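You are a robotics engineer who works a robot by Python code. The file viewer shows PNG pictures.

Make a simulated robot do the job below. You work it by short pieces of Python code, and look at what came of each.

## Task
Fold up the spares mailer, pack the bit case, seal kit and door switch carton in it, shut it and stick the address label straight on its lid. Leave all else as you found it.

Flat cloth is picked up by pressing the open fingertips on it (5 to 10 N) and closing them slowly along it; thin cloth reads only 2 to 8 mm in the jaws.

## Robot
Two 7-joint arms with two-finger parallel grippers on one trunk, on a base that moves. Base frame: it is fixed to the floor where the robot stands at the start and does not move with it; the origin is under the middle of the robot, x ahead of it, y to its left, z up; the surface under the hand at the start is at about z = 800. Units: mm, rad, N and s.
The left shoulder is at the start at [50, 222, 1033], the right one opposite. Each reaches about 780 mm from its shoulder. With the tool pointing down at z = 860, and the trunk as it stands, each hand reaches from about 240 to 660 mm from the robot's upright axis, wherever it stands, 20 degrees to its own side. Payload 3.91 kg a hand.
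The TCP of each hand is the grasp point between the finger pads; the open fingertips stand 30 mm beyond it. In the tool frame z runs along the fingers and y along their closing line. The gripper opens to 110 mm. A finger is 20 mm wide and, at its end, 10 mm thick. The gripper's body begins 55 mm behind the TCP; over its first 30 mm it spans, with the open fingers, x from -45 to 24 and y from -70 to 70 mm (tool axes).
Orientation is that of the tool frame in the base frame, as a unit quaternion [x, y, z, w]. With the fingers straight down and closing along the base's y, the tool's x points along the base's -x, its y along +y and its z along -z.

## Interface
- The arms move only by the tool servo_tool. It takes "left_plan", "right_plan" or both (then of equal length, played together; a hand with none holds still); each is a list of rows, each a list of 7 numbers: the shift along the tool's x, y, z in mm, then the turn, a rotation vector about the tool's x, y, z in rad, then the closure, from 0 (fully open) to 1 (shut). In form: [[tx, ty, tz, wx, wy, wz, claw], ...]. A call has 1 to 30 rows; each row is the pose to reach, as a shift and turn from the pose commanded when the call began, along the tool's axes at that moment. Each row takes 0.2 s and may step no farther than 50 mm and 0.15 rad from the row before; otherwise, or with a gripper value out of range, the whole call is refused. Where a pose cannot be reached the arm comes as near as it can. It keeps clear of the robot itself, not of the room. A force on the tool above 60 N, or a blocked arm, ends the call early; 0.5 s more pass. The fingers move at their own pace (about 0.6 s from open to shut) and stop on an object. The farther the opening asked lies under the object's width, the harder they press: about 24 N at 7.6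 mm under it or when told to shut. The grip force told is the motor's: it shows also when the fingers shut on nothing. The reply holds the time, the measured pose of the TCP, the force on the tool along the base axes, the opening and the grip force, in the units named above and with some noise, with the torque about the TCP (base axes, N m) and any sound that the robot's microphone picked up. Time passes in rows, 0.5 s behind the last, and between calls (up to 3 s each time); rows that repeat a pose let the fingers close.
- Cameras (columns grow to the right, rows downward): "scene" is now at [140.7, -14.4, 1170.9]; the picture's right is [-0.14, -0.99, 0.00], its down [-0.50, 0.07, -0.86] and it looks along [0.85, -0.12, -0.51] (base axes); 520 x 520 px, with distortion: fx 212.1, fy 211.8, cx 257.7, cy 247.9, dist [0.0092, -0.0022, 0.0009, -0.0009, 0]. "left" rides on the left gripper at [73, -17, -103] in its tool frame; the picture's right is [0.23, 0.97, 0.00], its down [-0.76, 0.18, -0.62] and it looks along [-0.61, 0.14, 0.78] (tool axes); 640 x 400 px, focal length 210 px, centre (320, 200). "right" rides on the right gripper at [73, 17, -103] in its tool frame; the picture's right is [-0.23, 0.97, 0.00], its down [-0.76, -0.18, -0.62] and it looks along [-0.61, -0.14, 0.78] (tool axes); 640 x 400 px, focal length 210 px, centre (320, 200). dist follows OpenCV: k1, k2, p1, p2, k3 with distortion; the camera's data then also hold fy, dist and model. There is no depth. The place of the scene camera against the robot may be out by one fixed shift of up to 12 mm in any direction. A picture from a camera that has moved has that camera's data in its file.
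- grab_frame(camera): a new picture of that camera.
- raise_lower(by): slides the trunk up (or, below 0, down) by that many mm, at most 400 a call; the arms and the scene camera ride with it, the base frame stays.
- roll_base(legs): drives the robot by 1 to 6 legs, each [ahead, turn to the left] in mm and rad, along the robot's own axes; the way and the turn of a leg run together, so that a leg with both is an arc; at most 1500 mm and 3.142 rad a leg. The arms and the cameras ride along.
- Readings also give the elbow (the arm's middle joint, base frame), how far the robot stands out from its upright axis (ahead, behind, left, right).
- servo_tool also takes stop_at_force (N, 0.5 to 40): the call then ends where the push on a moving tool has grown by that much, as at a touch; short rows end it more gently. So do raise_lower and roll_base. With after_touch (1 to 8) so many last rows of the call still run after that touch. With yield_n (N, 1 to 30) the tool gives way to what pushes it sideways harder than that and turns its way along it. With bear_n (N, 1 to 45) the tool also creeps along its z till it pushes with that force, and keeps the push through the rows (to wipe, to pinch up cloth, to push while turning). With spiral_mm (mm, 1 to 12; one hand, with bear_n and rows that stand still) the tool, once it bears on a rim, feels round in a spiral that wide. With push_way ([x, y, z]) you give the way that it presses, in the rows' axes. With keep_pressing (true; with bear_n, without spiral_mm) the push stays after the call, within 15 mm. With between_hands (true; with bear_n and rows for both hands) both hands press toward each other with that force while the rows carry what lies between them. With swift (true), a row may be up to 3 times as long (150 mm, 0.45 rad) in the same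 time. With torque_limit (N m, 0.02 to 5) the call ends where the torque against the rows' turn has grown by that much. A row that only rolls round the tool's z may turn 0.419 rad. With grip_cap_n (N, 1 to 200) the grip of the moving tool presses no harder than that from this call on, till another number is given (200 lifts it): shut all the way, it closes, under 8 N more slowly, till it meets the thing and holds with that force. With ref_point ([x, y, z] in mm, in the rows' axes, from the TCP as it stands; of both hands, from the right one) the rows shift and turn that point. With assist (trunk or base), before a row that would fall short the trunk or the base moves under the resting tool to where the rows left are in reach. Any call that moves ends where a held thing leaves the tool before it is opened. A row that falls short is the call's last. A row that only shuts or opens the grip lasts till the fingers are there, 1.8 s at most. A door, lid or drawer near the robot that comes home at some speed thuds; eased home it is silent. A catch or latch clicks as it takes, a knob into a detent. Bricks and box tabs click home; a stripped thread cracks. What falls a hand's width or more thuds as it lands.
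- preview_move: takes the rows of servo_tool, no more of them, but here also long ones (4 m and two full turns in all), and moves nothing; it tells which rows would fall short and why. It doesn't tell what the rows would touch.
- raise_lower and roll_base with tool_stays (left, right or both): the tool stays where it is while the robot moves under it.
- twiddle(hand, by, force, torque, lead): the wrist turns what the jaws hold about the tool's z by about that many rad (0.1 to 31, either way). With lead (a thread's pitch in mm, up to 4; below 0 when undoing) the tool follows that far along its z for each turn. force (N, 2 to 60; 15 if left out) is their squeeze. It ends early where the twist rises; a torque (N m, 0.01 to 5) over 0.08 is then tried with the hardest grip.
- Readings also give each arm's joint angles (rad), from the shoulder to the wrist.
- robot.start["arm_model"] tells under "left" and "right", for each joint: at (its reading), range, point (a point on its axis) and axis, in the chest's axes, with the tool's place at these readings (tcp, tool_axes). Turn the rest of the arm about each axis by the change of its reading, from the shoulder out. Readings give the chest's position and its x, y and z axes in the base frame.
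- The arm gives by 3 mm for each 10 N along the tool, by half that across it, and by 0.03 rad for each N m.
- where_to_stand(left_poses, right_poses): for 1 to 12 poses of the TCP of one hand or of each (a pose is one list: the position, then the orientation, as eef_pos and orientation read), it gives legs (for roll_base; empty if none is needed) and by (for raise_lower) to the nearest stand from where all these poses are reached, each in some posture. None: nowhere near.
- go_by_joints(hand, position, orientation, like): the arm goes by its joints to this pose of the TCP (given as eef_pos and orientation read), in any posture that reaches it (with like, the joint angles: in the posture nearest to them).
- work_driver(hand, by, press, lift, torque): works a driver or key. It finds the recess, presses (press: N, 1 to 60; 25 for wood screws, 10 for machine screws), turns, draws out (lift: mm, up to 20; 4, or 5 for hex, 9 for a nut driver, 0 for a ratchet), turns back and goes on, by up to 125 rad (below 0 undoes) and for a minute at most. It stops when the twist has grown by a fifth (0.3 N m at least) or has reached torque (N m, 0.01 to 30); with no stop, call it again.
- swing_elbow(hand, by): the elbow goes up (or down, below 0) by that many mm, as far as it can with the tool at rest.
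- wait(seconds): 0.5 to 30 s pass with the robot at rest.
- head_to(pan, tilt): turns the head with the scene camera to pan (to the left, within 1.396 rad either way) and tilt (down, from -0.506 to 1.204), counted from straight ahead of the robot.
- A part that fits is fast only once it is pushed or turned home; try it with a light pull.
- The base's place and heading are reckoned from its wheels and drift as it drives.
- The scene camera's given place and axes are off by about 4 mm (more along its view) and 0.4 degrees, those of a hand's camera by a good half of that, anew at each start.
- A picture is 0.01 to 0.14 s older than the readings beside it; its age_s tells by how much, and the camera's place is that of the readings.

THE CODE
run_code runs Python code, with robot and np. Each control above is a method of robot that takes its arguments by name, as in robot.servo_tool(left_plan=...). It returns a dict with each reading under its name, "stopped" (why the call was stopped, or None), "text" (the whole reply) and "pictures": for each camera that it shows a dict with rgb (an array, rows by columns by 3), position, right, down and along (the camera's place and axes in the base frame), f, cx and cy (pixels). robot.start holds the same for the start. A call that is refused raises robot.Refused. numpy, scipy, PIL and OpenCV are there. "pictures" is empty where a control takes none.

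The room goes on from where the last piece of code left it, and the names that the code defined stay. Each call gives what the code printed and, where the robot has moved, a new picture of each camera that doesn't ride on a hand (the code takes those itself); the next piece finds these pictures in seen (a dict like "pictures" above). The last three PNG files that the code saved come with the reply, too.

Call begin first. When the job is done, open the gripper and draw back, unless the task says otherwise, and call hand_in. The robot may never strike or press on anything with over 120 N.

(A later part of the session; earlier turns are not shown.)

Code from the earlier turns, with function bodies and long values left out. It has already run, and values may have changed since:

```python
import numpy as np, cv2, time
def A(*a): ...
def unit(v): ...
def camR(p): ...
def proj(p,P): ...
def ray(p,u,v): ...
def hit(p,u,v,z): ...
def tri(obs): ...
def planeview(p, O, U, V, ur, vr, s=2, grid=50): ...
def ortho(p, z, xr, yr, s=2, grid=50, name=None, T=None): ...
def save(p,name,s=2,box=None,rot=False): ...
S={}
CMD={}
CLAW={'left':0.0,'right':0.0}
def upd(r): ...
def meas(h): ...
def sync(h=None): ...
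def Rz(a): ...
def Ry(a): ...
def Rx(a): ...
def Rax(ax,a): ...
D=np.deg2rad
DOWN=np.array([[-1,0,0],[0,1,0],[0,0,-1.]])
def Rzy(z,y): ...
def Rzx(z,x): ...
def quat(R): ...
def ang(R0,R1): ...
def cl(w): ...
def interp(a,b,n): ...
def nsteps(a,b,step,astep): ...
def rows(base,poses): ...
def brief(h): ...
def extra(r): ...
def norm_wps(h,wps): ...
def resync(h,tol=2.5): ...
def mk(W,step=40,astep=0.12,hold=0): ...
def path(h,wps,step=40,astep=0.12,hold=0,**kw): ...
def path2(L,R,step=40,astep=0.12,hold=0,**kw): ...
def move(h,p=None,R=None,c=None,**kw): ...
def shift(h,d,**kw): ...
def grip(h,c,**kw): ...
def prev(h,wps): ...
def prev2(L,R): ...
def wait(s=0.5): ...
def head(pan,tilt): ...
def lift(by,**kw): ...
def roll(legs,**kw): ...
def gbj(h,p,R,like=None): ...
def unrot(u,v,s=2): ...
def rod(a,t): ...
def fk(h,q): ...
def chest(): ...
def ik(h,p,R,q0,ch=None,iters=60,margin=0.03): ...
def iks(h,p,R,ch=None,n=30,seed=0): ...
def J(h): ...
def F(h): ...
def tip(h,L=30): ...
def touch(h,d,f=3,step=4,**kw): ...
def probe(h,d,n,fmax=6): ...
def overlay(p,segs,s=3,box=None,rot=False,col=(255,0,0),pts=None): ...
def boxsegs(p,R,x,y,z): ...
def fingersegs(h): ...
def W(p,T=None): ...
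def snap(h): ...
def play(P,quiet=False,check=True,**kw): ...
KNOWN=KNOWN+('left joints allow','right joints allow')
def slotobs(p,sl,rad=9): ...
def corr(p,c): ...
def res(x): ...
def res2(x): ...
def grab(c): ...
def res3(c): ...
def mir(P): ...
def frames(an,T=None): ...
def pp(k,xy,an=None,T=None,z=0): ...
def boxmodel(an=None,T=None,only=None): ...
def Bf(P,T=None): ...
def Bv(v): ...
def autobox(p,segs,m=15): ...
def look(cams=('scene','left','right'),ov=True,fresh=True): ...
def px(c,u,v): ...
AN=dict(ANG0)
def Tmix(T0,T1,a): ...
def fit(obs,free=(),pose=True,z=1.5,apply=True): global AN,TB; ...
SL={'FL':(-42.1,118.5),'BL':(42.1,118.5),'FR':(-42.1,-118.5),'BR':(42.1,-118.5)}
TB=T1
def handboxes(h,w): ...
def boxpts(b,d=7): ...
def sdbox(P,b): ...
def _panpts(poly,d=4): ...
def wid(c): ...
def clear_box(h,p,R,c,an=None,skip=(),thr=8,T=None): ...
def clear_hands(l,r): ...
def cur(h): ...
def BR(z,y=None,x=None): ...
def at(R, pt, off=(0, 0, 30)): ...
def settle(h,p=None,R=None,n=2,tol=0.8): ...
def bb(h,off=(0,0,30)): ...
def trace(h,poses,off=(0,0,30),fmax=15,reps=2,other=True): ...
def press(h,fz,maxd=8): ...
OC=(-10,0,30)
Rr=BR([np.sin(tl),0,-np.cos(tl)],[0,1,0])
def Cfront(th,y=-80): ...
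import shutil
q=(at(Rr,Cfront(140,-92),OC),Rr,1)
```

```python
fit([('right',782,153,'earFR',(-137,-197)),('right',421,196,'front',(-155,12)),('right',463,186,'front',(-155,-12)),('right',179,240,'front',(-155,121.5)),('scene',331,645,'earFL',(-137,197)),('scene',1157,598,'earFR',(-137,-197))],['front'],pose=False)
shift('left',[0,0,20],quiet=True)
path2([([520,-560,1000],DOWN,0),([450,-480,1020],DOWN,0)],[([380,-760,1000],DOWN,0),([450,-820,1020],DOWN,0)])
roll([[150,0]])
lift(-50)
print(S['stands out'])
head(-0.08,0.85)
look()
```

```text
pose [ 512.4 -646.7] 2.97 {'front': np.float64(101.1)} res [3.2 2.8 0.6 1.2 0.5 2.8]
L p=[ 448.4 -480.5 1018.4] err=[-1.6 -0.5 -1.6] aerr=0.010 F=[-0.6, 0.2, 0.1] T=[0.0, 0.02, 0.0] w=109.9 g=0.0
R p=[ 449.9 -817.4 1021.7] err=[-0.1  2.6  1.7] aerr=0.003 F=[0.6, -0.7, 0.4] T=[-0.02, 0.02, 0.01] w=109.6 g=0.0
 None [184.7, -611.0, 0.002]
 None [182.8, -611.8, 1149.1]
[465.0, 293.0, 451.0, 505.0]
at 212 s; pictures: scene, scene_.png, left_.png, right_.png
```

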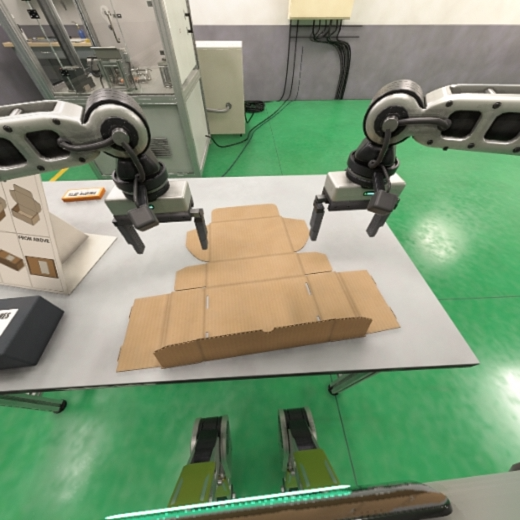

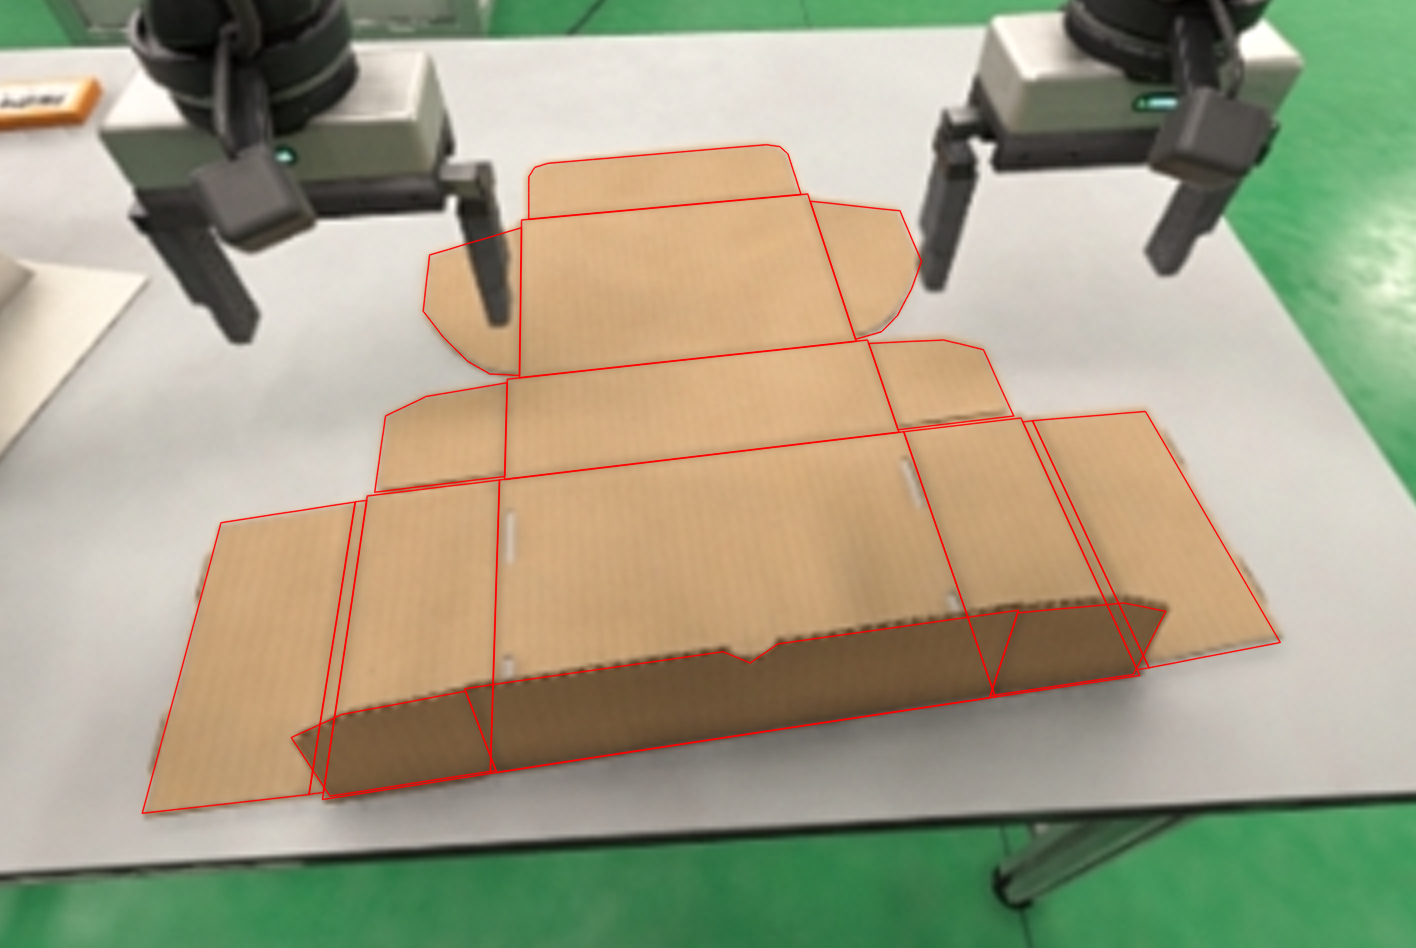

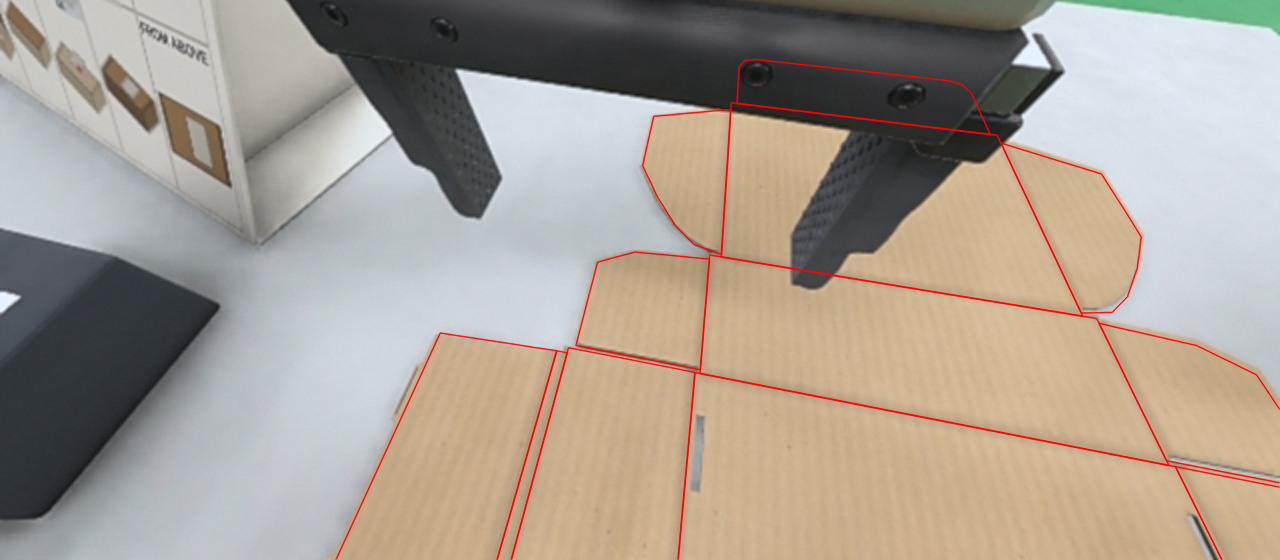

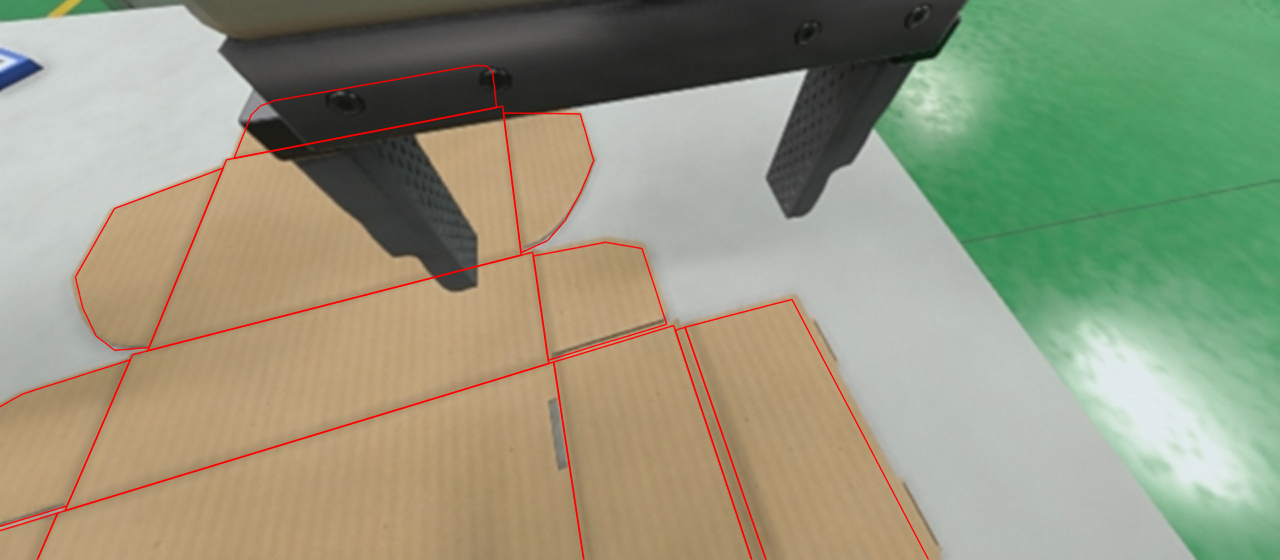

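```python
nE=unit([0.955,-0.297,0]); PE=A(295.2,-138.5,0)
a=D(4); RH=BR(A(0,0,-np.cos(a))-nE*np.sin(a),nE); OP=(0,55,30)
RL=BR([np.sin(D(10)),0,-np.cos(D(10))],[0,1,0]); holdL=(at(RL,[30,10,3+1.7]),RL,0)
def Pback(th,dz=0,dn=0):
    t=D(th); r=PE[0]-80
    return A(80+r*np.cos(t),PE[1],r*np.sin(t)+dz)+nE*dn
for th in (0,20,45,60,75,88):
    q=(at(RH,Pback(th,-th*0.1),OP),RH,0); an=dict(AN,back=th)
    print(th,clear_box('right',*q,an),clear_hands(holdL,q),clear_box('left',*holdL,an))
print(prev('right',[(at(RH,Pback(0,100,10),OP),RH)]+[(at(RH,Pback(th),OP),RH) for th in (0,20,45,60,75,88)]))
print(prev('left',[holdL]))
```

```text
0 {'lid:tip-': 4.7, 'dustR:tip+': -1.4, 'dustR:tip-': 4.7, 'table:tip+': -0.7, 'table:tip-': 7.7} (127.0, 'body/body') {'base:tip+': -0.0, 'base:tip-': -0.0, 'table:tip+': 3.0, 'table:tip-': 3.0}
20 {'dustR:tip+': -1.5} (111.8, 'body/fin-') {'base:tip+': -0.0, 'base:tip-': -0.0, 'table:tip+': 3.0, 'table:tip-': 3.0}
45 {'dustR:tip+': -2.0} (77.4, 'body/tip-') {'base:tip+': -0.0, 'base:tip-': -0.0, 'table:tip+': 3.0, 'table:tip-': 3.0}
60 {'dustR:tip+': -2.4} (59.2, 'body/tip-') {'base:tip+': -0.0, 'base:tip-': -0.0, 'table:tip+': 3.0, 'table:tip-': 3.0}
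75 {'dustR:tip+': -2.9} (49.2, 'wrist/body') {'base:tip+': -0.0, 'base:tip-': -0.0, 'table:tip+': 3.0, 'table:tip-': 3.0}
88 {'tuck:body': 6.2, 'dustR:tip+': -3.1} (56.5, 'wrist/body') {'base:tip+': -0.0, 'base:tip-': -0.0, 'table:tip+': 3.0, 'table:tip-': 3.0}
every row is in reach
every row is in reach
at 212 s; pictures: scene
```

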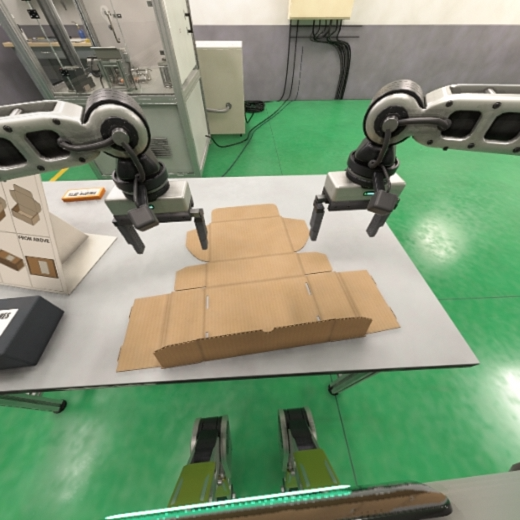

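```python
def hold(h,pose,fz=22,up=90):
    p,R,c=pose
    path(h,[(p+A(0,0,up),R,c),(p+A(0,0,7),R,c)],quiet=True); settle(h)
    move(h,p-A(0,0,3),step=3,quiet=True); press(h,fz)
hold('left',holdL,24)
path('right',[(at(RH,Pback(0,80,8),OP),RH,0),(at(RH,Pback(0,8,8),OP),RH,0)],quiet=True); settle('right')
touch('right',[0,0,-12],2,step=1.5); print(bb('right',OP))
look(('right',))
```

```text
L ptB=[31.4 10.9  4.2] FB=[-1.7  3.7 23.2] w=109.9
  >> stopped in row 7 (right hand): the force on the tool changed by as much as was asked; the commanded pose now lies on the row's line, as far along as the tool got
  STOPPED: stopped in row 7 (right hand): the force on the tool changed by as much as was asked; the commanded pose now lies on the row's line, as far along as the tool got
R p=[ 772.3 -757.4  833.8] err=[0. 0. 0.] aerr=0.000 F=[-0.9, 0.2, 2.3] T=[-0.03, -0.03, -0.04] w=109.6 g=0.1
R ptB=[ 304.2 -140.3   -0.2] FB=[-0.9  0.2  2.3] w=109.6
at 227 s; pictures: scene, right_.png
```

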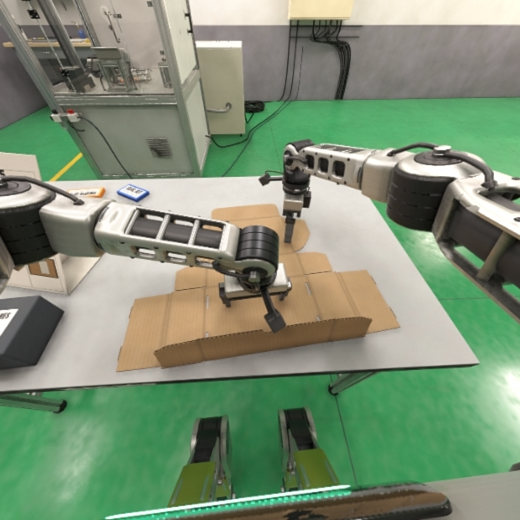

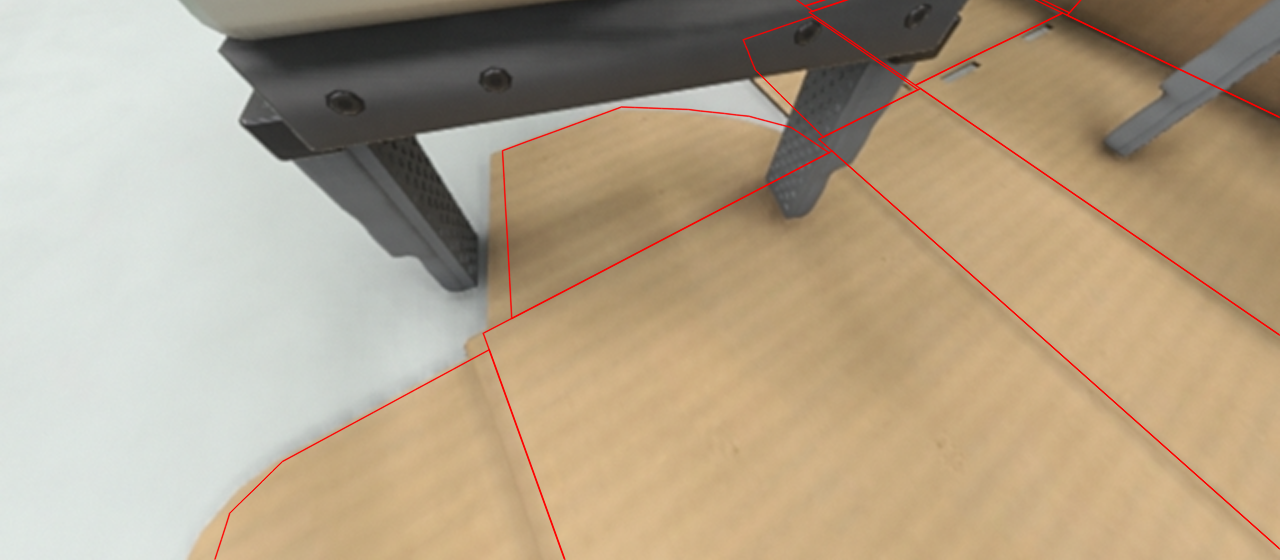

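```python
touch('right',Bv(-nE*10)+A(0,0,0.5),4,step=1); print(bb('right',OP))
p,R=CMD['right']
pw=(R.T@Bv(-nE)).tolist()
r=play({'right':[(p,R,0)]*4+[(p+A(0,0,1.0*i),R,0) for i in range(1,16)]},check=False,bear_n=6,push_way=pw)
print(bb('right',OP),bb('left'))
look(('scene','right'))
```

```text
>> stopped in row 10 (right hand): the force on the tool changed by as much as was asked; the commanded pose now lies on the row's line, as far along as the tool got
  STOPPED: stopped in row 10 (right hand): the force on the tool changed by as much as was asked; the commanded pose now lies on the row's line, as far along as the tool got
R p=[ 766.8 -757.   833.3] err=[0. 0. 0.] aerr=0.000 F=[0.2, 0.5, 0.5] T=[0.0, 0.02, 0.02] w=109.8 g=0.0
R ptB=[ 298.8 -139.6   -0.6] FB=[0.2 0.5 0.5] w=109.8
R p=[ 730.2 -745.8  848.4] err=[0. 0. 0.] aerr=0.000 F=[-0.5, -0.7, 0.3] T=[-0.02, -0.01, 0.0] w=109.8 g=0.1
R ptB=[ 262.8 -126.1   14.3] FB=[-0.5 -0.7  0.3] w=109.8 L ptB=[30.6  9.9  4.2] FB=[ 0.5 -0.6 -0.7] w=109.9
at 234 s; pictures: scene, scene_.png, right_.png
```

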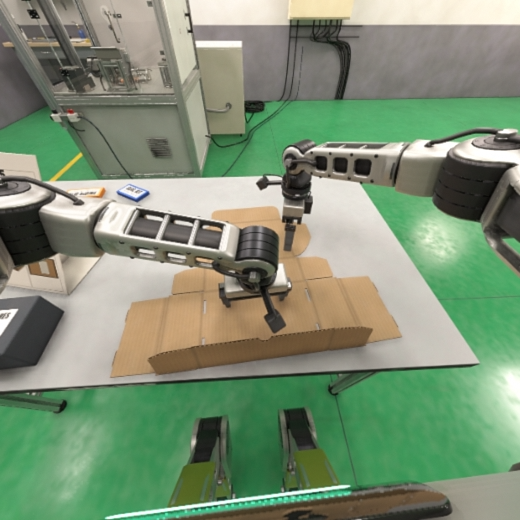

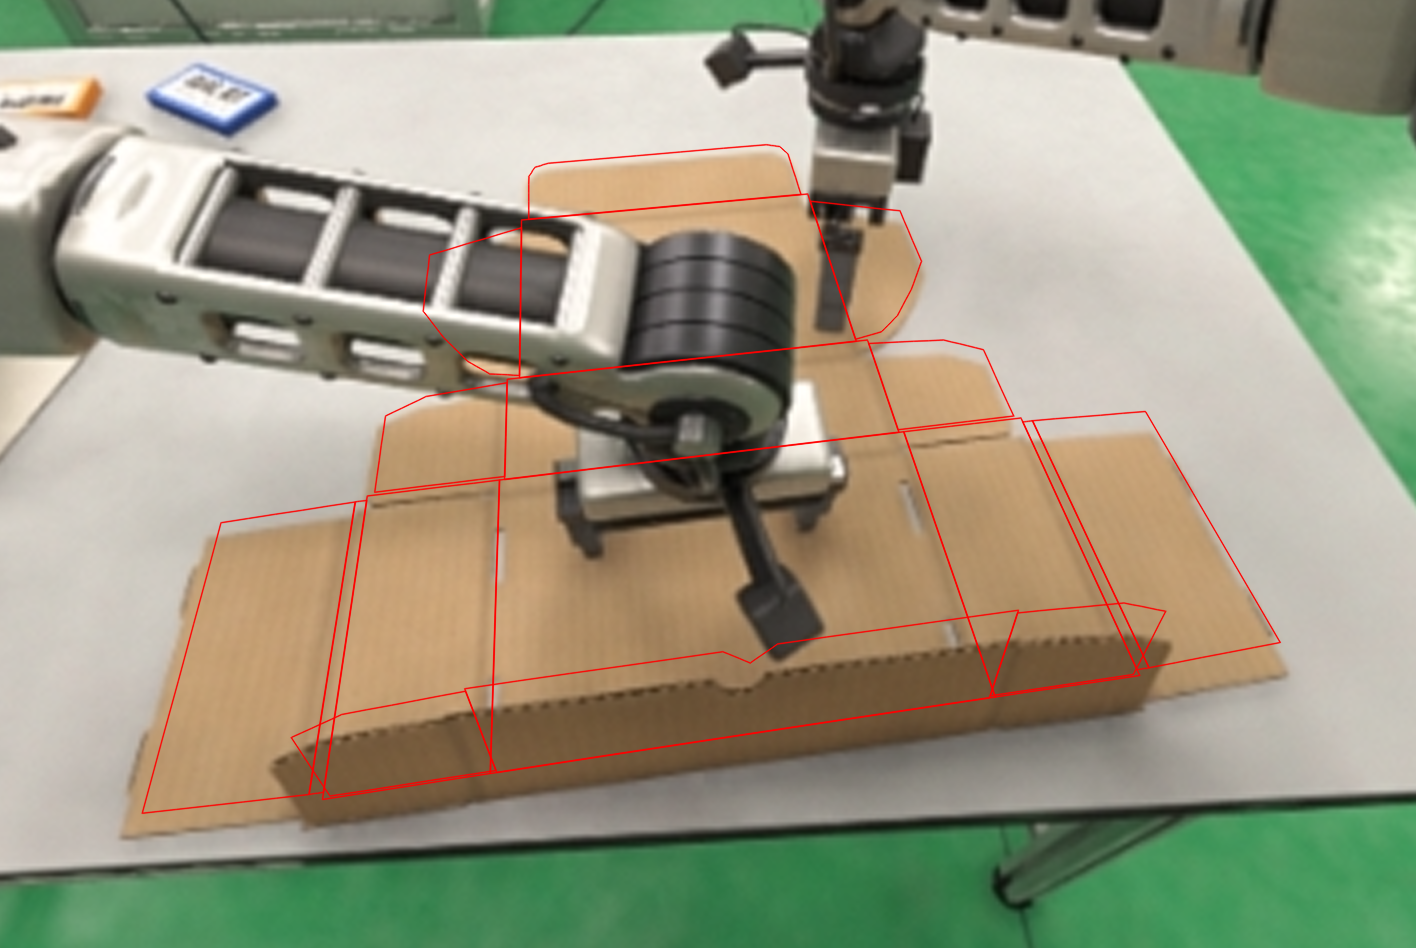

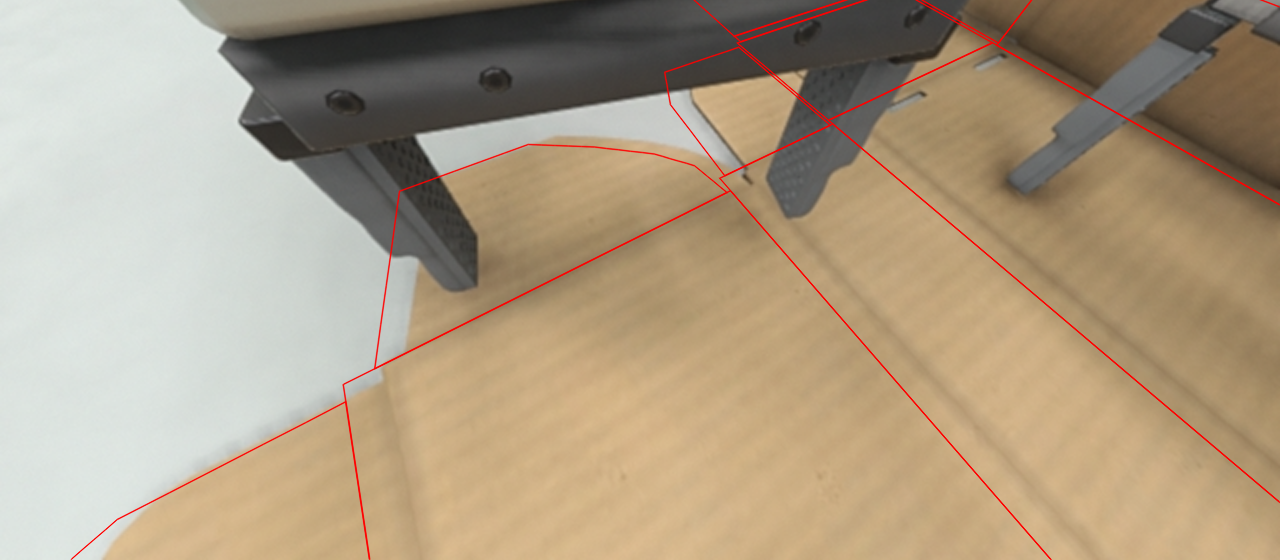

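```python
fit([('scene',500,555,'base',SL['BL']),('scene',911,507,'base',SL['BR']),('scene',122,836,'innerL',(-74,281.5)),('scene',207,537,'innerL',(74,281.5)),('scene',1287,676,'innerR',(-74,-281.5)),('scene',1150,433,'innerR',(74,-281.5)),('right',908,102,'base',SL['BR']),('right',990,62,'base',SL['FR'])])
sync()
shift('left',[0,0,15],quiet=True)
path('right',[(at(RH,Pback(0,40,8),OP),RH,0)],quiet=True)
wait(0.5); p=grab('right')
ortho(p,3,(140,400),(-200,20),s=4,grid=10,T=TB,name='a.png')
```

```text
pose [ 499.6 -641.7] 2.21 {} res [1.3 0.5 0.6 0.6 0.3 0.3 1.  1.2]
at 236 s; pictures: scene, a.png
```

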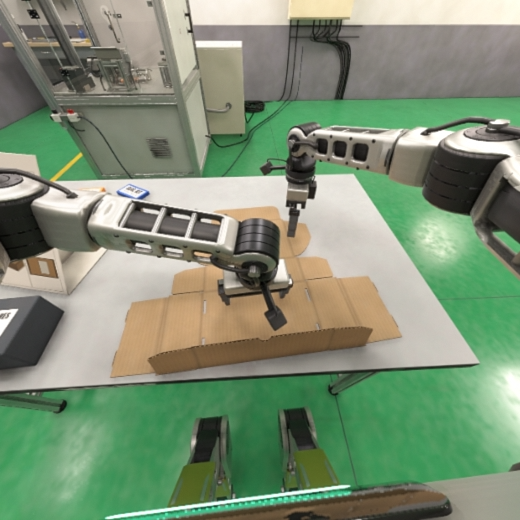

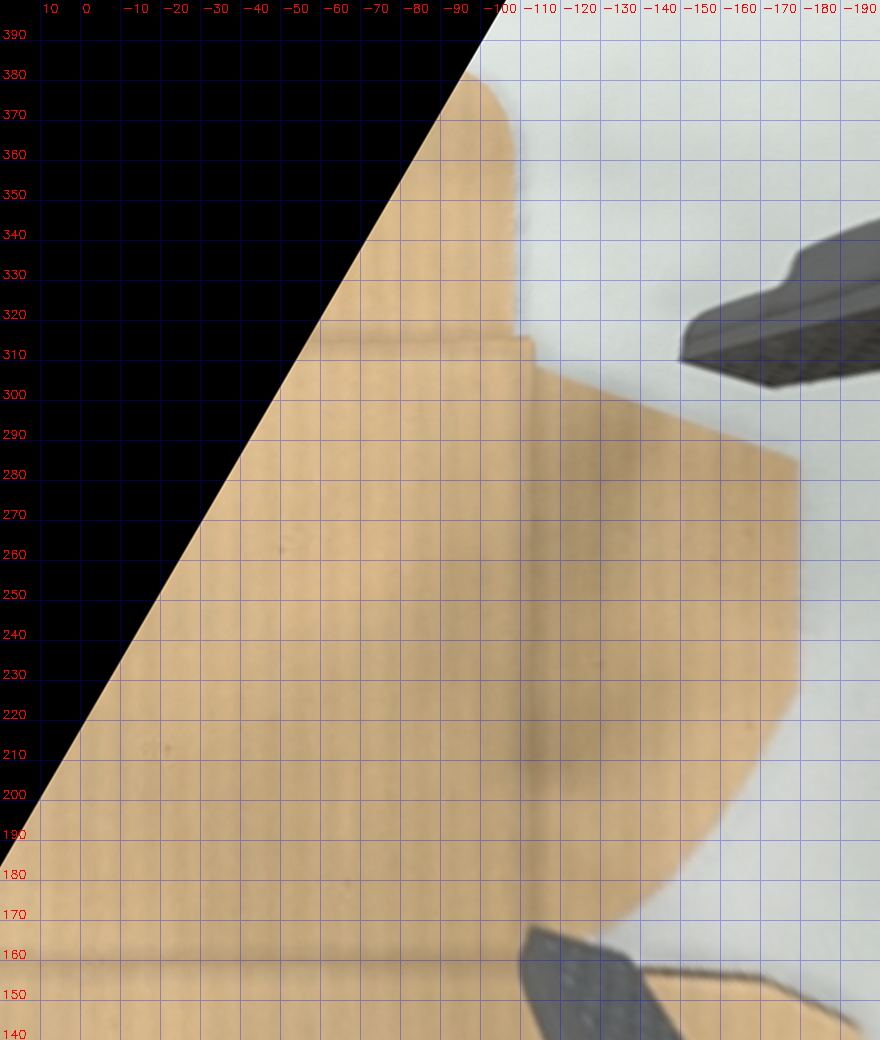

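```python
nE=unit([0.94,-0.34,0]); PE=A(300,-138.5,0)
RH=BR(A(0,0,-np.cos(a))-nE*np.sin(a),nE)
RL=BR([np.sin(D(10)),0,-np.cos(D(10))],[0,1,0]); holdL=(at(RL,[30,10,3+1.7]),RL,0)
path('right',[(at(RH,Pback(0,8,4),OP),RH,0)],quiet=True); settle('right')
touch('right',[0,0,-12],2,step=1.5,quiet=True); print(bb('right',OP))
sync('left'); hold('left',holdL,26,up=15)
p,R=CMD['right']; pw=(R.T@Bv(-nE)).tolist()
r=play({'right':[(p+A(0,0,0.3),R,0)]*8},check=False,bear_n=6,push_way=pw)
print(bb('right',OP),bb('left'))
look(('right',),ov=False)
```

```text
R ptB=[ 303.7 -141.8    0.9] FB=[ 0.7 -1.3 -0.9] w=109.8
L ptB=[30.2  8.6  4.2] FB=[-1.2  5.7 27.9] w=109.9
R p=[ 749.3 -752.5  837.3] err=[0. 0. 0.] aerr=0.000 F=[2.7, -0.6, 2.0] T=[-0.07, -0.17, 0.02] w=110.0 g=0.8
R ptB=[ 295.1 -138.6    3.6] FB=[ 2.7 -0.7  2. ] w=110.0 L ptB=[30.2  8.6  4.2] FB=[-0.9  5.  27.8] w=109.9
at 248 s; pictures: scene, right_.png
```

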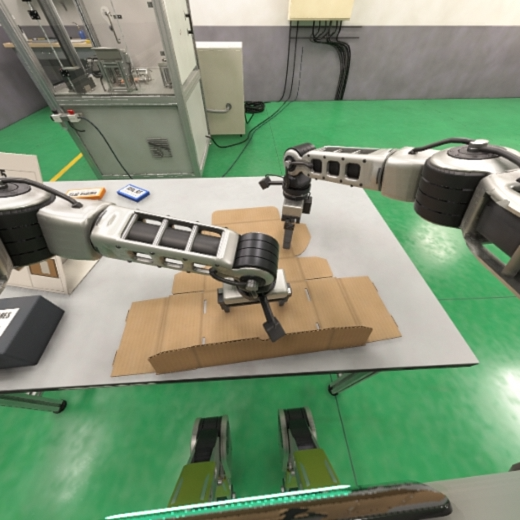

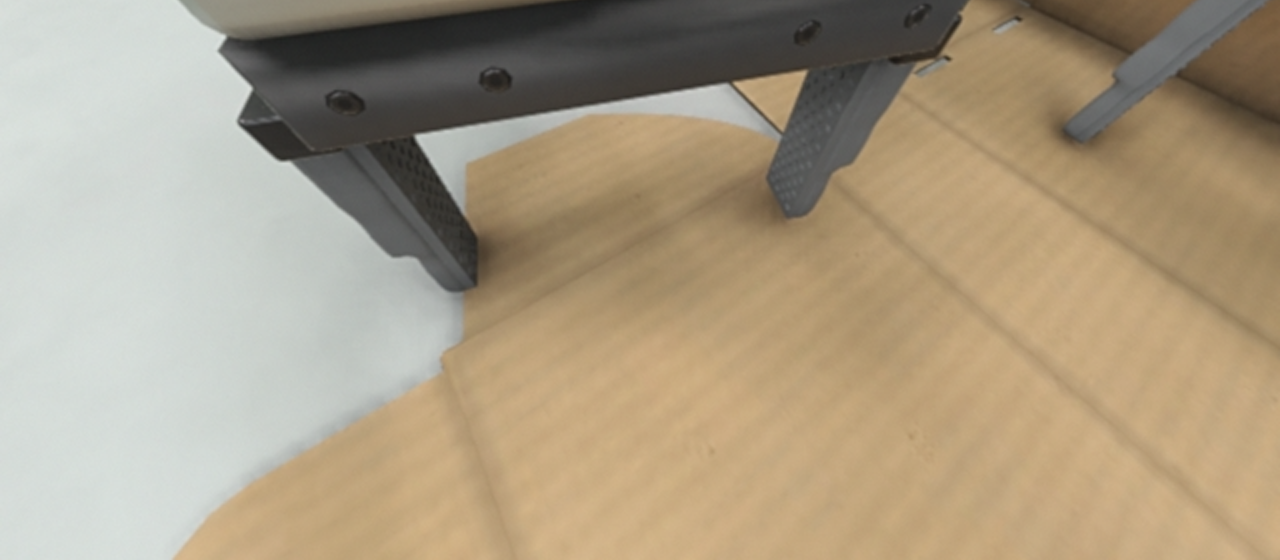

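```python
path('right',[(at(RH,Pback(0,8,-4),OP),RH,0),(at(RH,Pback(0,6,4),OP),RH,0)],quiet=True); settle('right')
def step(h,d,off=(0,0,30),reps=3,show=True):
    p,R=CMD[h]; o='left' if h=='right' else 'right'
    r=play({h:[(p+Bv(d),R,CLAW[h])]*reps},quiet=True,check=False)
    if show: print(bb(h,off),'| o',np.round(F(o)@TB[1],1),r['stopped'] or '')
    return F(h)@TB[1]
step('right',[0,0,-4],OP)
for i in range(8):
    f=step('right',[0,0,-0.8],OP)
    if f[2]>3: break
for i in range(10):
    f=step('right',-nE*1.0,OP)
    if f@nE>8: break
look(('right',),ov=False)
```

```text
R ptB=[ 304.2 -139.6    2.4] FB=[ 0.2 -0.5  0.8] w=109.5 | o [-2.7  5.8 27.3] 
R ptB=[ 305.1 -141.9    0.5] FB=[-0.6  0.5 -1.1] w=109.5 | o [-2.5  5.1 27.1] 
R ptB=[ 305.  -142.     0.5] FB=[ 0.4 -0.2 -0.4] w=109.5 | o [-2.1  5.1 27.2] 
R ptB=[ 304.4 -141.3   -0.9] FB=[-0.9 -0.2  1.2] w=109.5 | o [-1.7  5.6 27.7] 
R ptB=[ 304.3 -141.4   -1.1] FB=[ 0.5 -1.1  2.5] w=109.5 | o [-1.1  6.6 28.3] 
R ptB=[ 304.5 -141.5   -1.2] FB=[-1.2  0.   4.3] w=109.0 | o [-1.1  7.  27.9] 
R ptB=[ 304.5 -141.3    0.3] FB=[-2.2 -1.2  4.6] w=109.3 | o [-1.4  5.9 27.8] 
R ptB=[ 304.2 -141.2    0.4] FB=[ 1.3 -1.   3.6] w=109.9 | o [-2.1  5.9 27.5] 
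R ptB=[ 303.6 -140.    -0.4] FB=[ 2.6 -1.1  3.3] w=110.0 | o [-1.6  5.9 27.8] 
R ptB=[ 303.1 -140.8   -0.5] FB=[ 2.3 -1.2  3.2] w=110.0 | o [-1.7  6.  27.8] 
R ptB=[ 302.3 -140.5    0.1] FB=[ 2.4 -1.3  1.9] w=110.0 | o [-1.7  5.7 27.6] 
R ptB=[ 301.  -138.4    0.7] FB=[ 1.6 -1.4  2. ] w=110.0 | o [-2.1  5.  26.9] 
R ptB=[ 301.  -138.4    0.8] FB=[ 1.8 -1.5  3.1] w=110.0 | o [-2.   5.6 27. ] 
R ptB=[ 300.5 -139.5    0.1] FB=[ 4.3 -1.1  3.5] w=110.0 | o [-2.6  6.3 28.1] 
R ptB=[ 300.3 -139.5    0.1] FB=[ 7.1 -0.4  1.3] w=110.0 | o [-2.2  6.3 27.8] 
R ptB=[ 300.2 -139.6    0.2] FB=[ 8.8 -1.4  0.6] w=110.0 | o [-2.2  6.  28.8]
at 262 s; pictures: scene, right_.png
```

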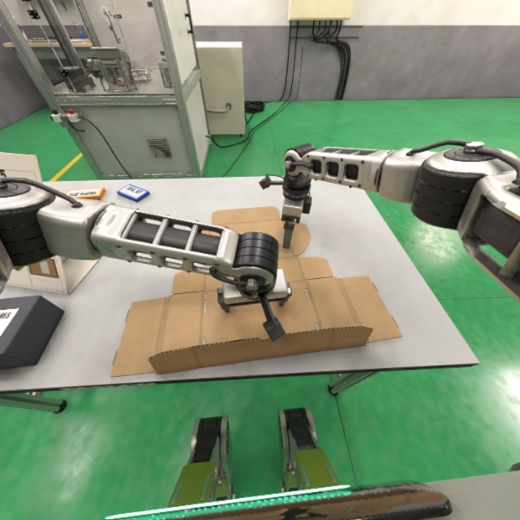

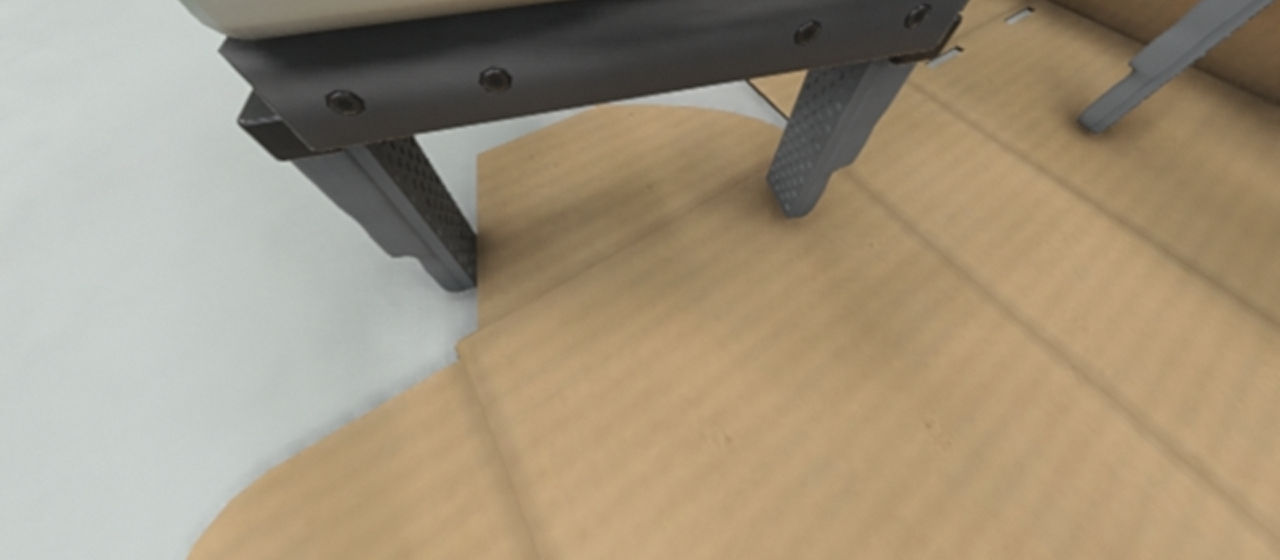

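```python
p0,R=CMD['right']
def arcd(z,r=220): return A(np.sqrt(r*r-z*z)-r,0,z)
play({'right':[(p0+Bv(arcd(z)*A(1.1,1,1)),R,0) for z in (2,4,7,10,14,18,22,26,30,30,30)]},check=False)
print(bb('right',OP),bb('left'))
look(('scene','right'),ov=False)
```

```text
>> stops so far: 1, the hardest at 76 N | stopped in row 2 (left hand): the force on the tool passed its limit at 76 N (the readings are from after the stop); the commanded pose is now the measured one
  STOPPED: stopped in row 2 (left hand): the force on the tool passed its limit at 76 N (the readings are from after the stop); the commanded pose is now the measured one
R p=[ 754.4 -754.5  832.6] err=[0. 0. 0.] aerr=0.000 F=[0.1, -0.6, 0.1] T=[0.0, 0.04, 0.0] w=109.7 g=0.1
R ptB=[ 300.5 -140.7   -0.6] FB=[ 0.1 -0.6  0.1] w=109.7 L ptB=[30.   7.6  4.9] FB=[-0.3 -1.   0.2] w=109.9
  >> stops so far: 1, the hardest at 76 N
at 264 s; hardest force stop 76 N; pictures: scene, scene_.png, right_.png
```

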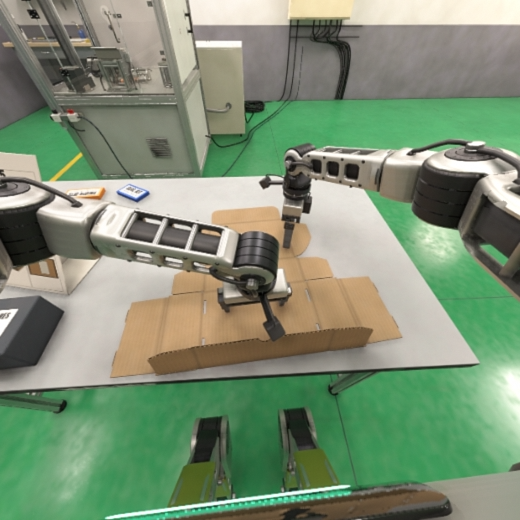

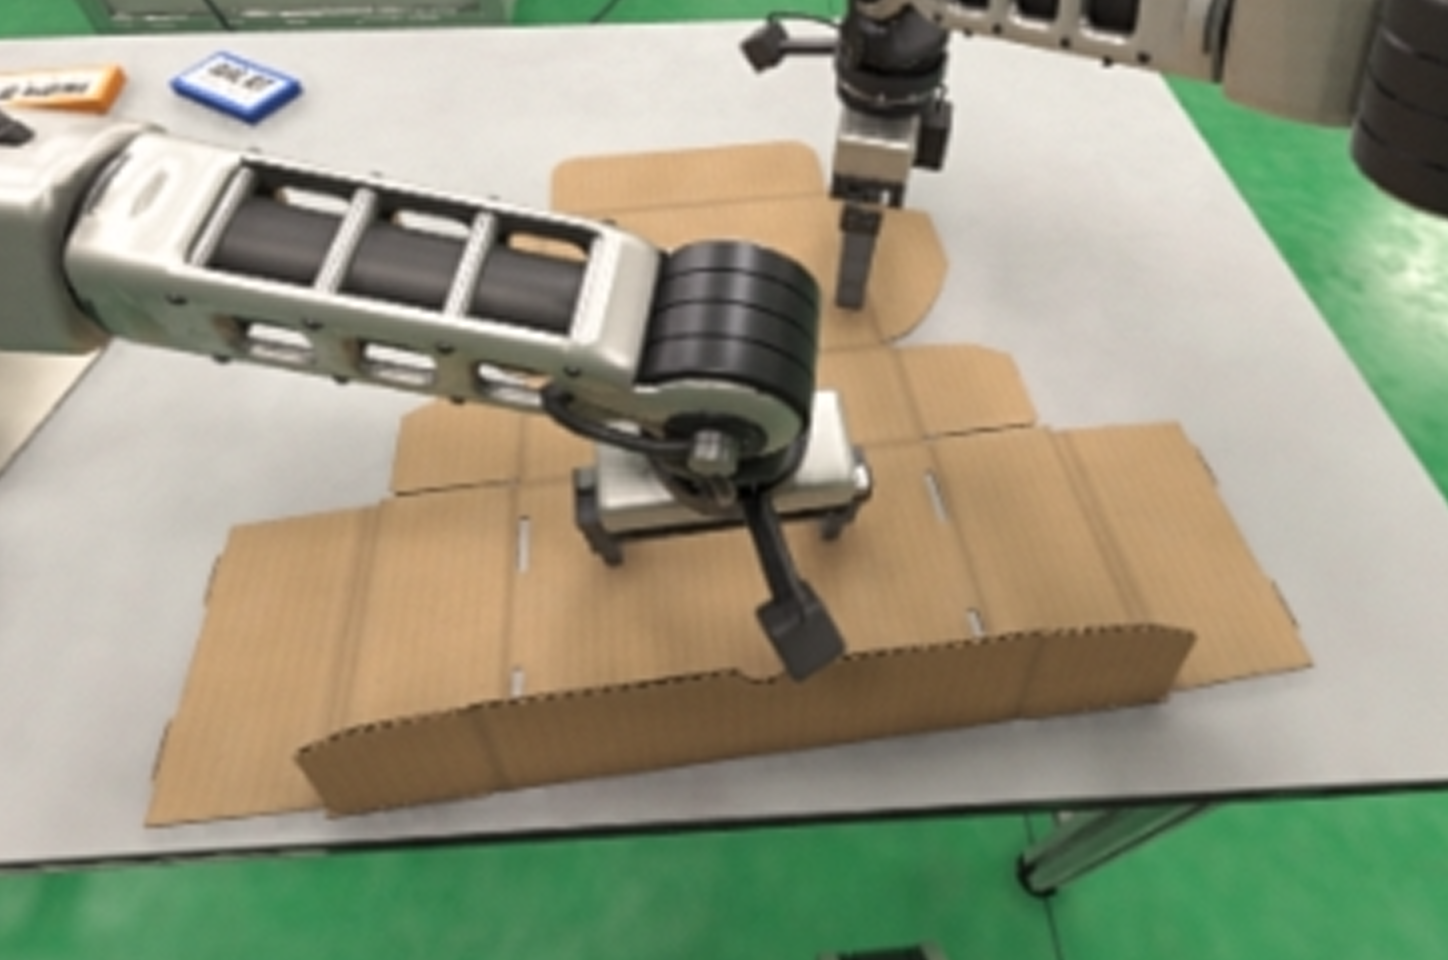

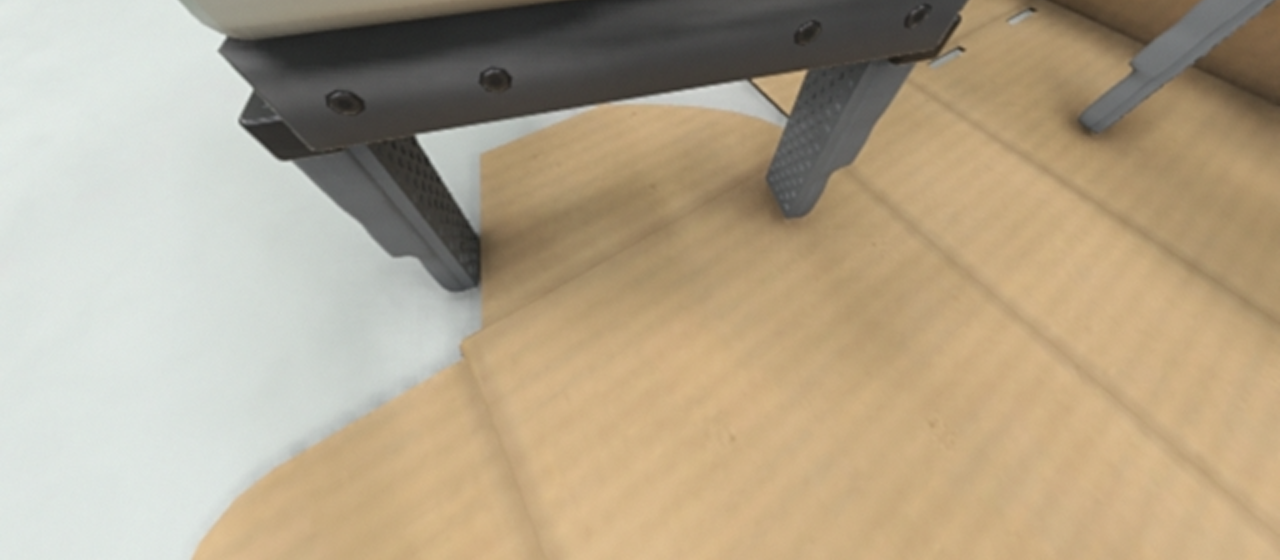

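```python
r=wait(1); print(r['text'])
for i in range(5):
    r=robot.grab_frame(camera='left'); print({k:v for k,v in r.items() if k not in('pictures','text')})
    break
save(grab('left'),'a.png',2,rot=True)
```

```text
>> stops so far: 1, the hardest at 76 N
t: 264.5
left_eef_pos: [524.2, -632.9, 834.9]
left_orientation: [-0.019, 0.996, 0.002, 0.087]
left_contact_force: [-0.1, -0.3, 0.7]
left_mean force: [0.0, -0.28, 0.53]
left_wrist_torque: [-0.05, -0.01, 0.02]
left_width: 109.9
left_finger_force: 0.1
left_joint angles: [1.358, 0.188, -1.808, 1.873, -2.032, 1.414, -1.328]
left_elbow: [521.3, -352.8, 1080.6]
right_eef_pos: [754.4, -754.3, 832.4]
right_orientation: [0.808, 0.588, -0.013, -0.023]
right_contact_force: [-0.4, -0.3, 0.4]
right_mean force: [0.28, -0.54, 0.72]
right_wrist_torque: [-0.02, -0.04, -0.01]
right_width: 109.7
right_finger_force: 0.0
right_joint angles: [1.414, 0.258, -1.766, 0.827, -1.477, 1.323, -0.695]
right_elbow: [520.5, -892.2, 1102.7]
trunk travel left (down, up): [-392.0, 90.0]
robot x, y, heading: [184.9, -611.0, 0.002]
stands out: [645.0, 293.0, 316.0, 347.0]
chest position: [180.7, -611.5, 1150.0]
chest axes: [[1.0, -0.0044, 0.0001], [0.0044, 1.0, 0.0], [-0.0001, 0.0, 1.0]]
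head pan, tilt: [-0.082, 0.848]
stops so far: 1, the hardest at 76 N
{'stopped': None, 'taken': ''}
at 265 s; pictures: scene, a.png
```

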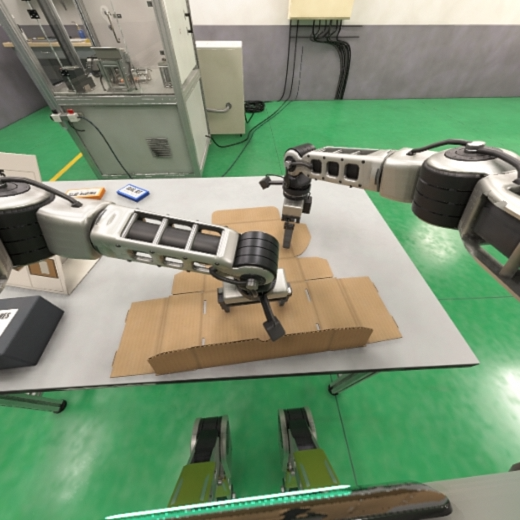

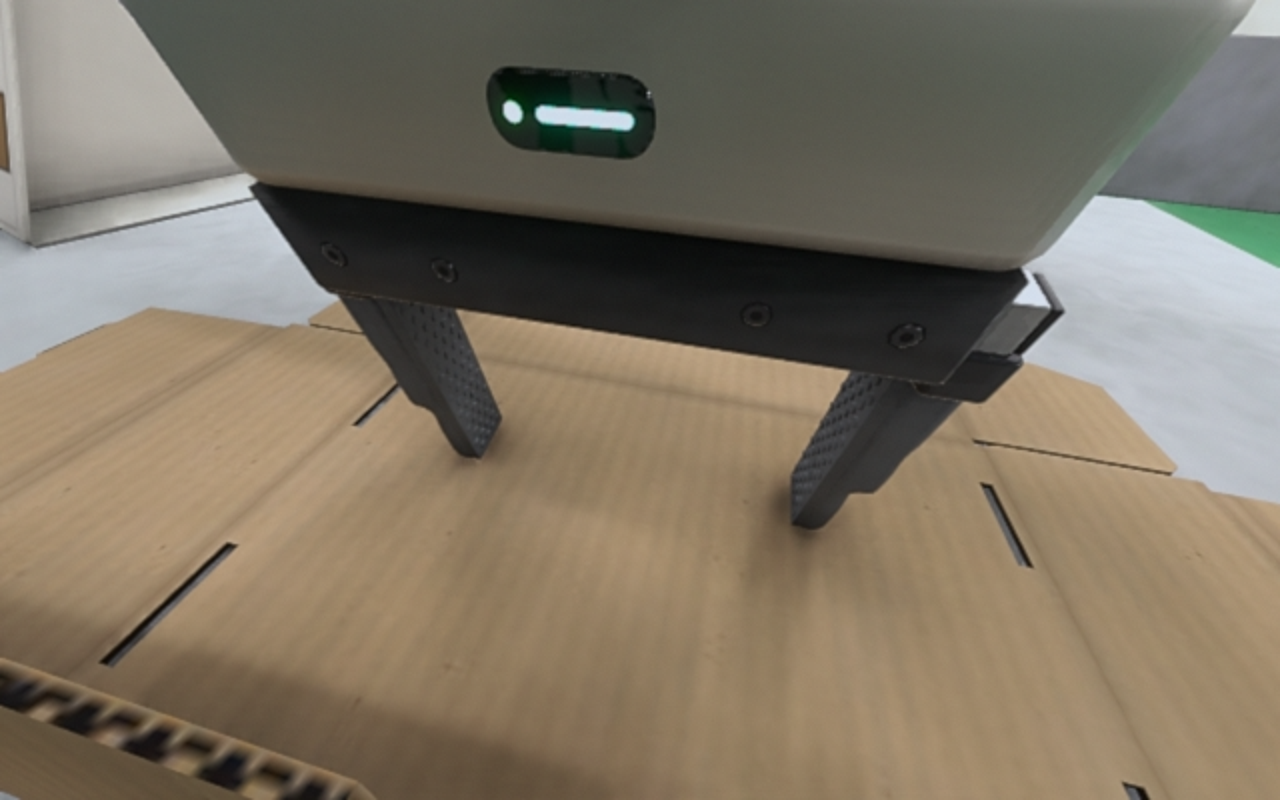

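```python
KNOWN=KNOWN+('stops so far',)
sync()
shift('left',[0,0,12],quiet=True)
RL=BR([0,0,-1],[0,1,0]); holdL=(at(RL,[22,0,3]),RL,0)
hold('left',holdL,14,up=14)
print(bb('right',OP))
for i in range(4):
    f=step('right',[0,0,-0.6],OP)
    if f[2]>1.5: break
for i in range(8):
    f=step('right',-nE*0.7,OP)
    if f@nE>4.5: break
```

```text
L ptB=[20.6  0.6  3. ] FB=[-1.1 -0.4 13.2] w=109.9
R ptB=[ 300.  -140.6   -0.8] FB=[ 0.4 -0.7  0.9] w=109.4
R ptB=[ 299.2 -138.9   -0.3] FB=[ 0.6 -0.   1.3] w=109.5 | o [-1.5  0.2 13.2] 
R ptB=[ 299.1 -138.9   -0.2] FB=[ 1.3 -0.3  0.4] w=109.5 | o [-1.1 -0.6 13.3] 
R ptB=[ 299.2 -138.9   -0.3] FB=[-0.2  0.2  2.2] w=109.7 | o [-0.3  1.  13.2] 
R ptB=[ 299.1 -138.9   -0.2] FB=[-0.5  0.3  1.8] w=109.7 | o [-1.6 -0.4 13.1] 
R ptB=[ 298.9 -138.8   -0.4] FB=[2.4 0.  3. ] w=109.8 | o [-1.  -0.2 13.2] 
R ptB=[ 298.9 -138.9   -0.3] FB=[2.7 0.4 2.7] w=109.9 | o [-0.8 -0.2 12.7] 
R ptB=[ 298.9 -138.9   -0.3] FB=[ 2.4 -0.5  3.2] w=109.9 | o [-0.8  0.  12.9] 
R ptB=[ 298.9 -139.5    0.8] FB=[ 3.7 -0.5  2.6] w=109.9 | o [-1.6  0.4 13.8] 
R ptB=[ 298.5 -139.7    0.7] FB=[ 5.9 -1.1  2.2] w=109.9 | o [-1.4 -1.2 13.6]
at 277 s; pictures: scene
```

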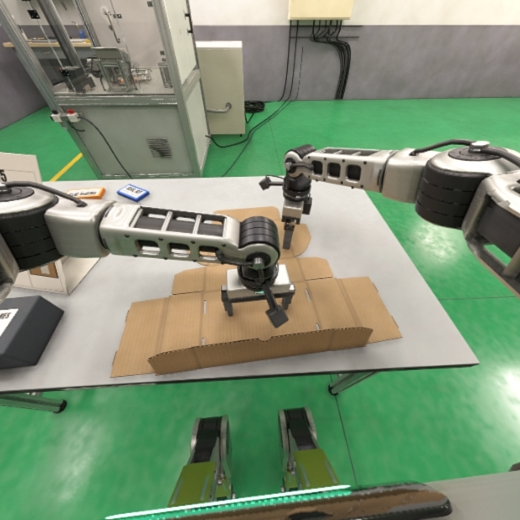

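```python
p0,R=CMD['right']
trace('right',[(p0+Bv(arcd(z)*A(1.1,1,1)),R,0) for z in (1.5,3,5,8,12,18,25)],OP,reps=1)
look(('right',),ov=False)
```

```text
R ptB=[ 298.  -138.5    0.1] FB=[ 5.5 -1.   0.2] w=109.9 | o [-2.4  0.4 13.8] 
R ptB=[ 298.  -140.     2.3] FB=[ 5.6 -1.6 -0.3] w=109.9 | o [-1.6  1.9 13.7] 
R ptB=[ 297.  -140.5    3.6] FB=[ 6.1 -1.4  0.1] w=109.9 | o [-2.9  0.7 14.1] 
R ptB=[ 298.4 -140.1    6. ] FB=[ 6.8 -1.7 -0.7] w=109.9 | o [-2.7  0.8 13.8] 
R ptB=[ 297.7 -140.7    9.8] FB=[ 5.3 -2.6 -0.4] w=109.9 | o [-2.7  1.5 13.5] 
R ptB=[ 297.6 -140.5   17.7] FB=[ 4.  -2.1  0.5] w=109.9 | o [-2.9  2.4 13. ] 
R ptB=[ 295.9 -139.9   24.1] FB=[ 6.1 -3.8  0.5] w=109.9 | o [-2.8 -0.2 14.7]
at 281 s; pictures: scene, right_.png
```

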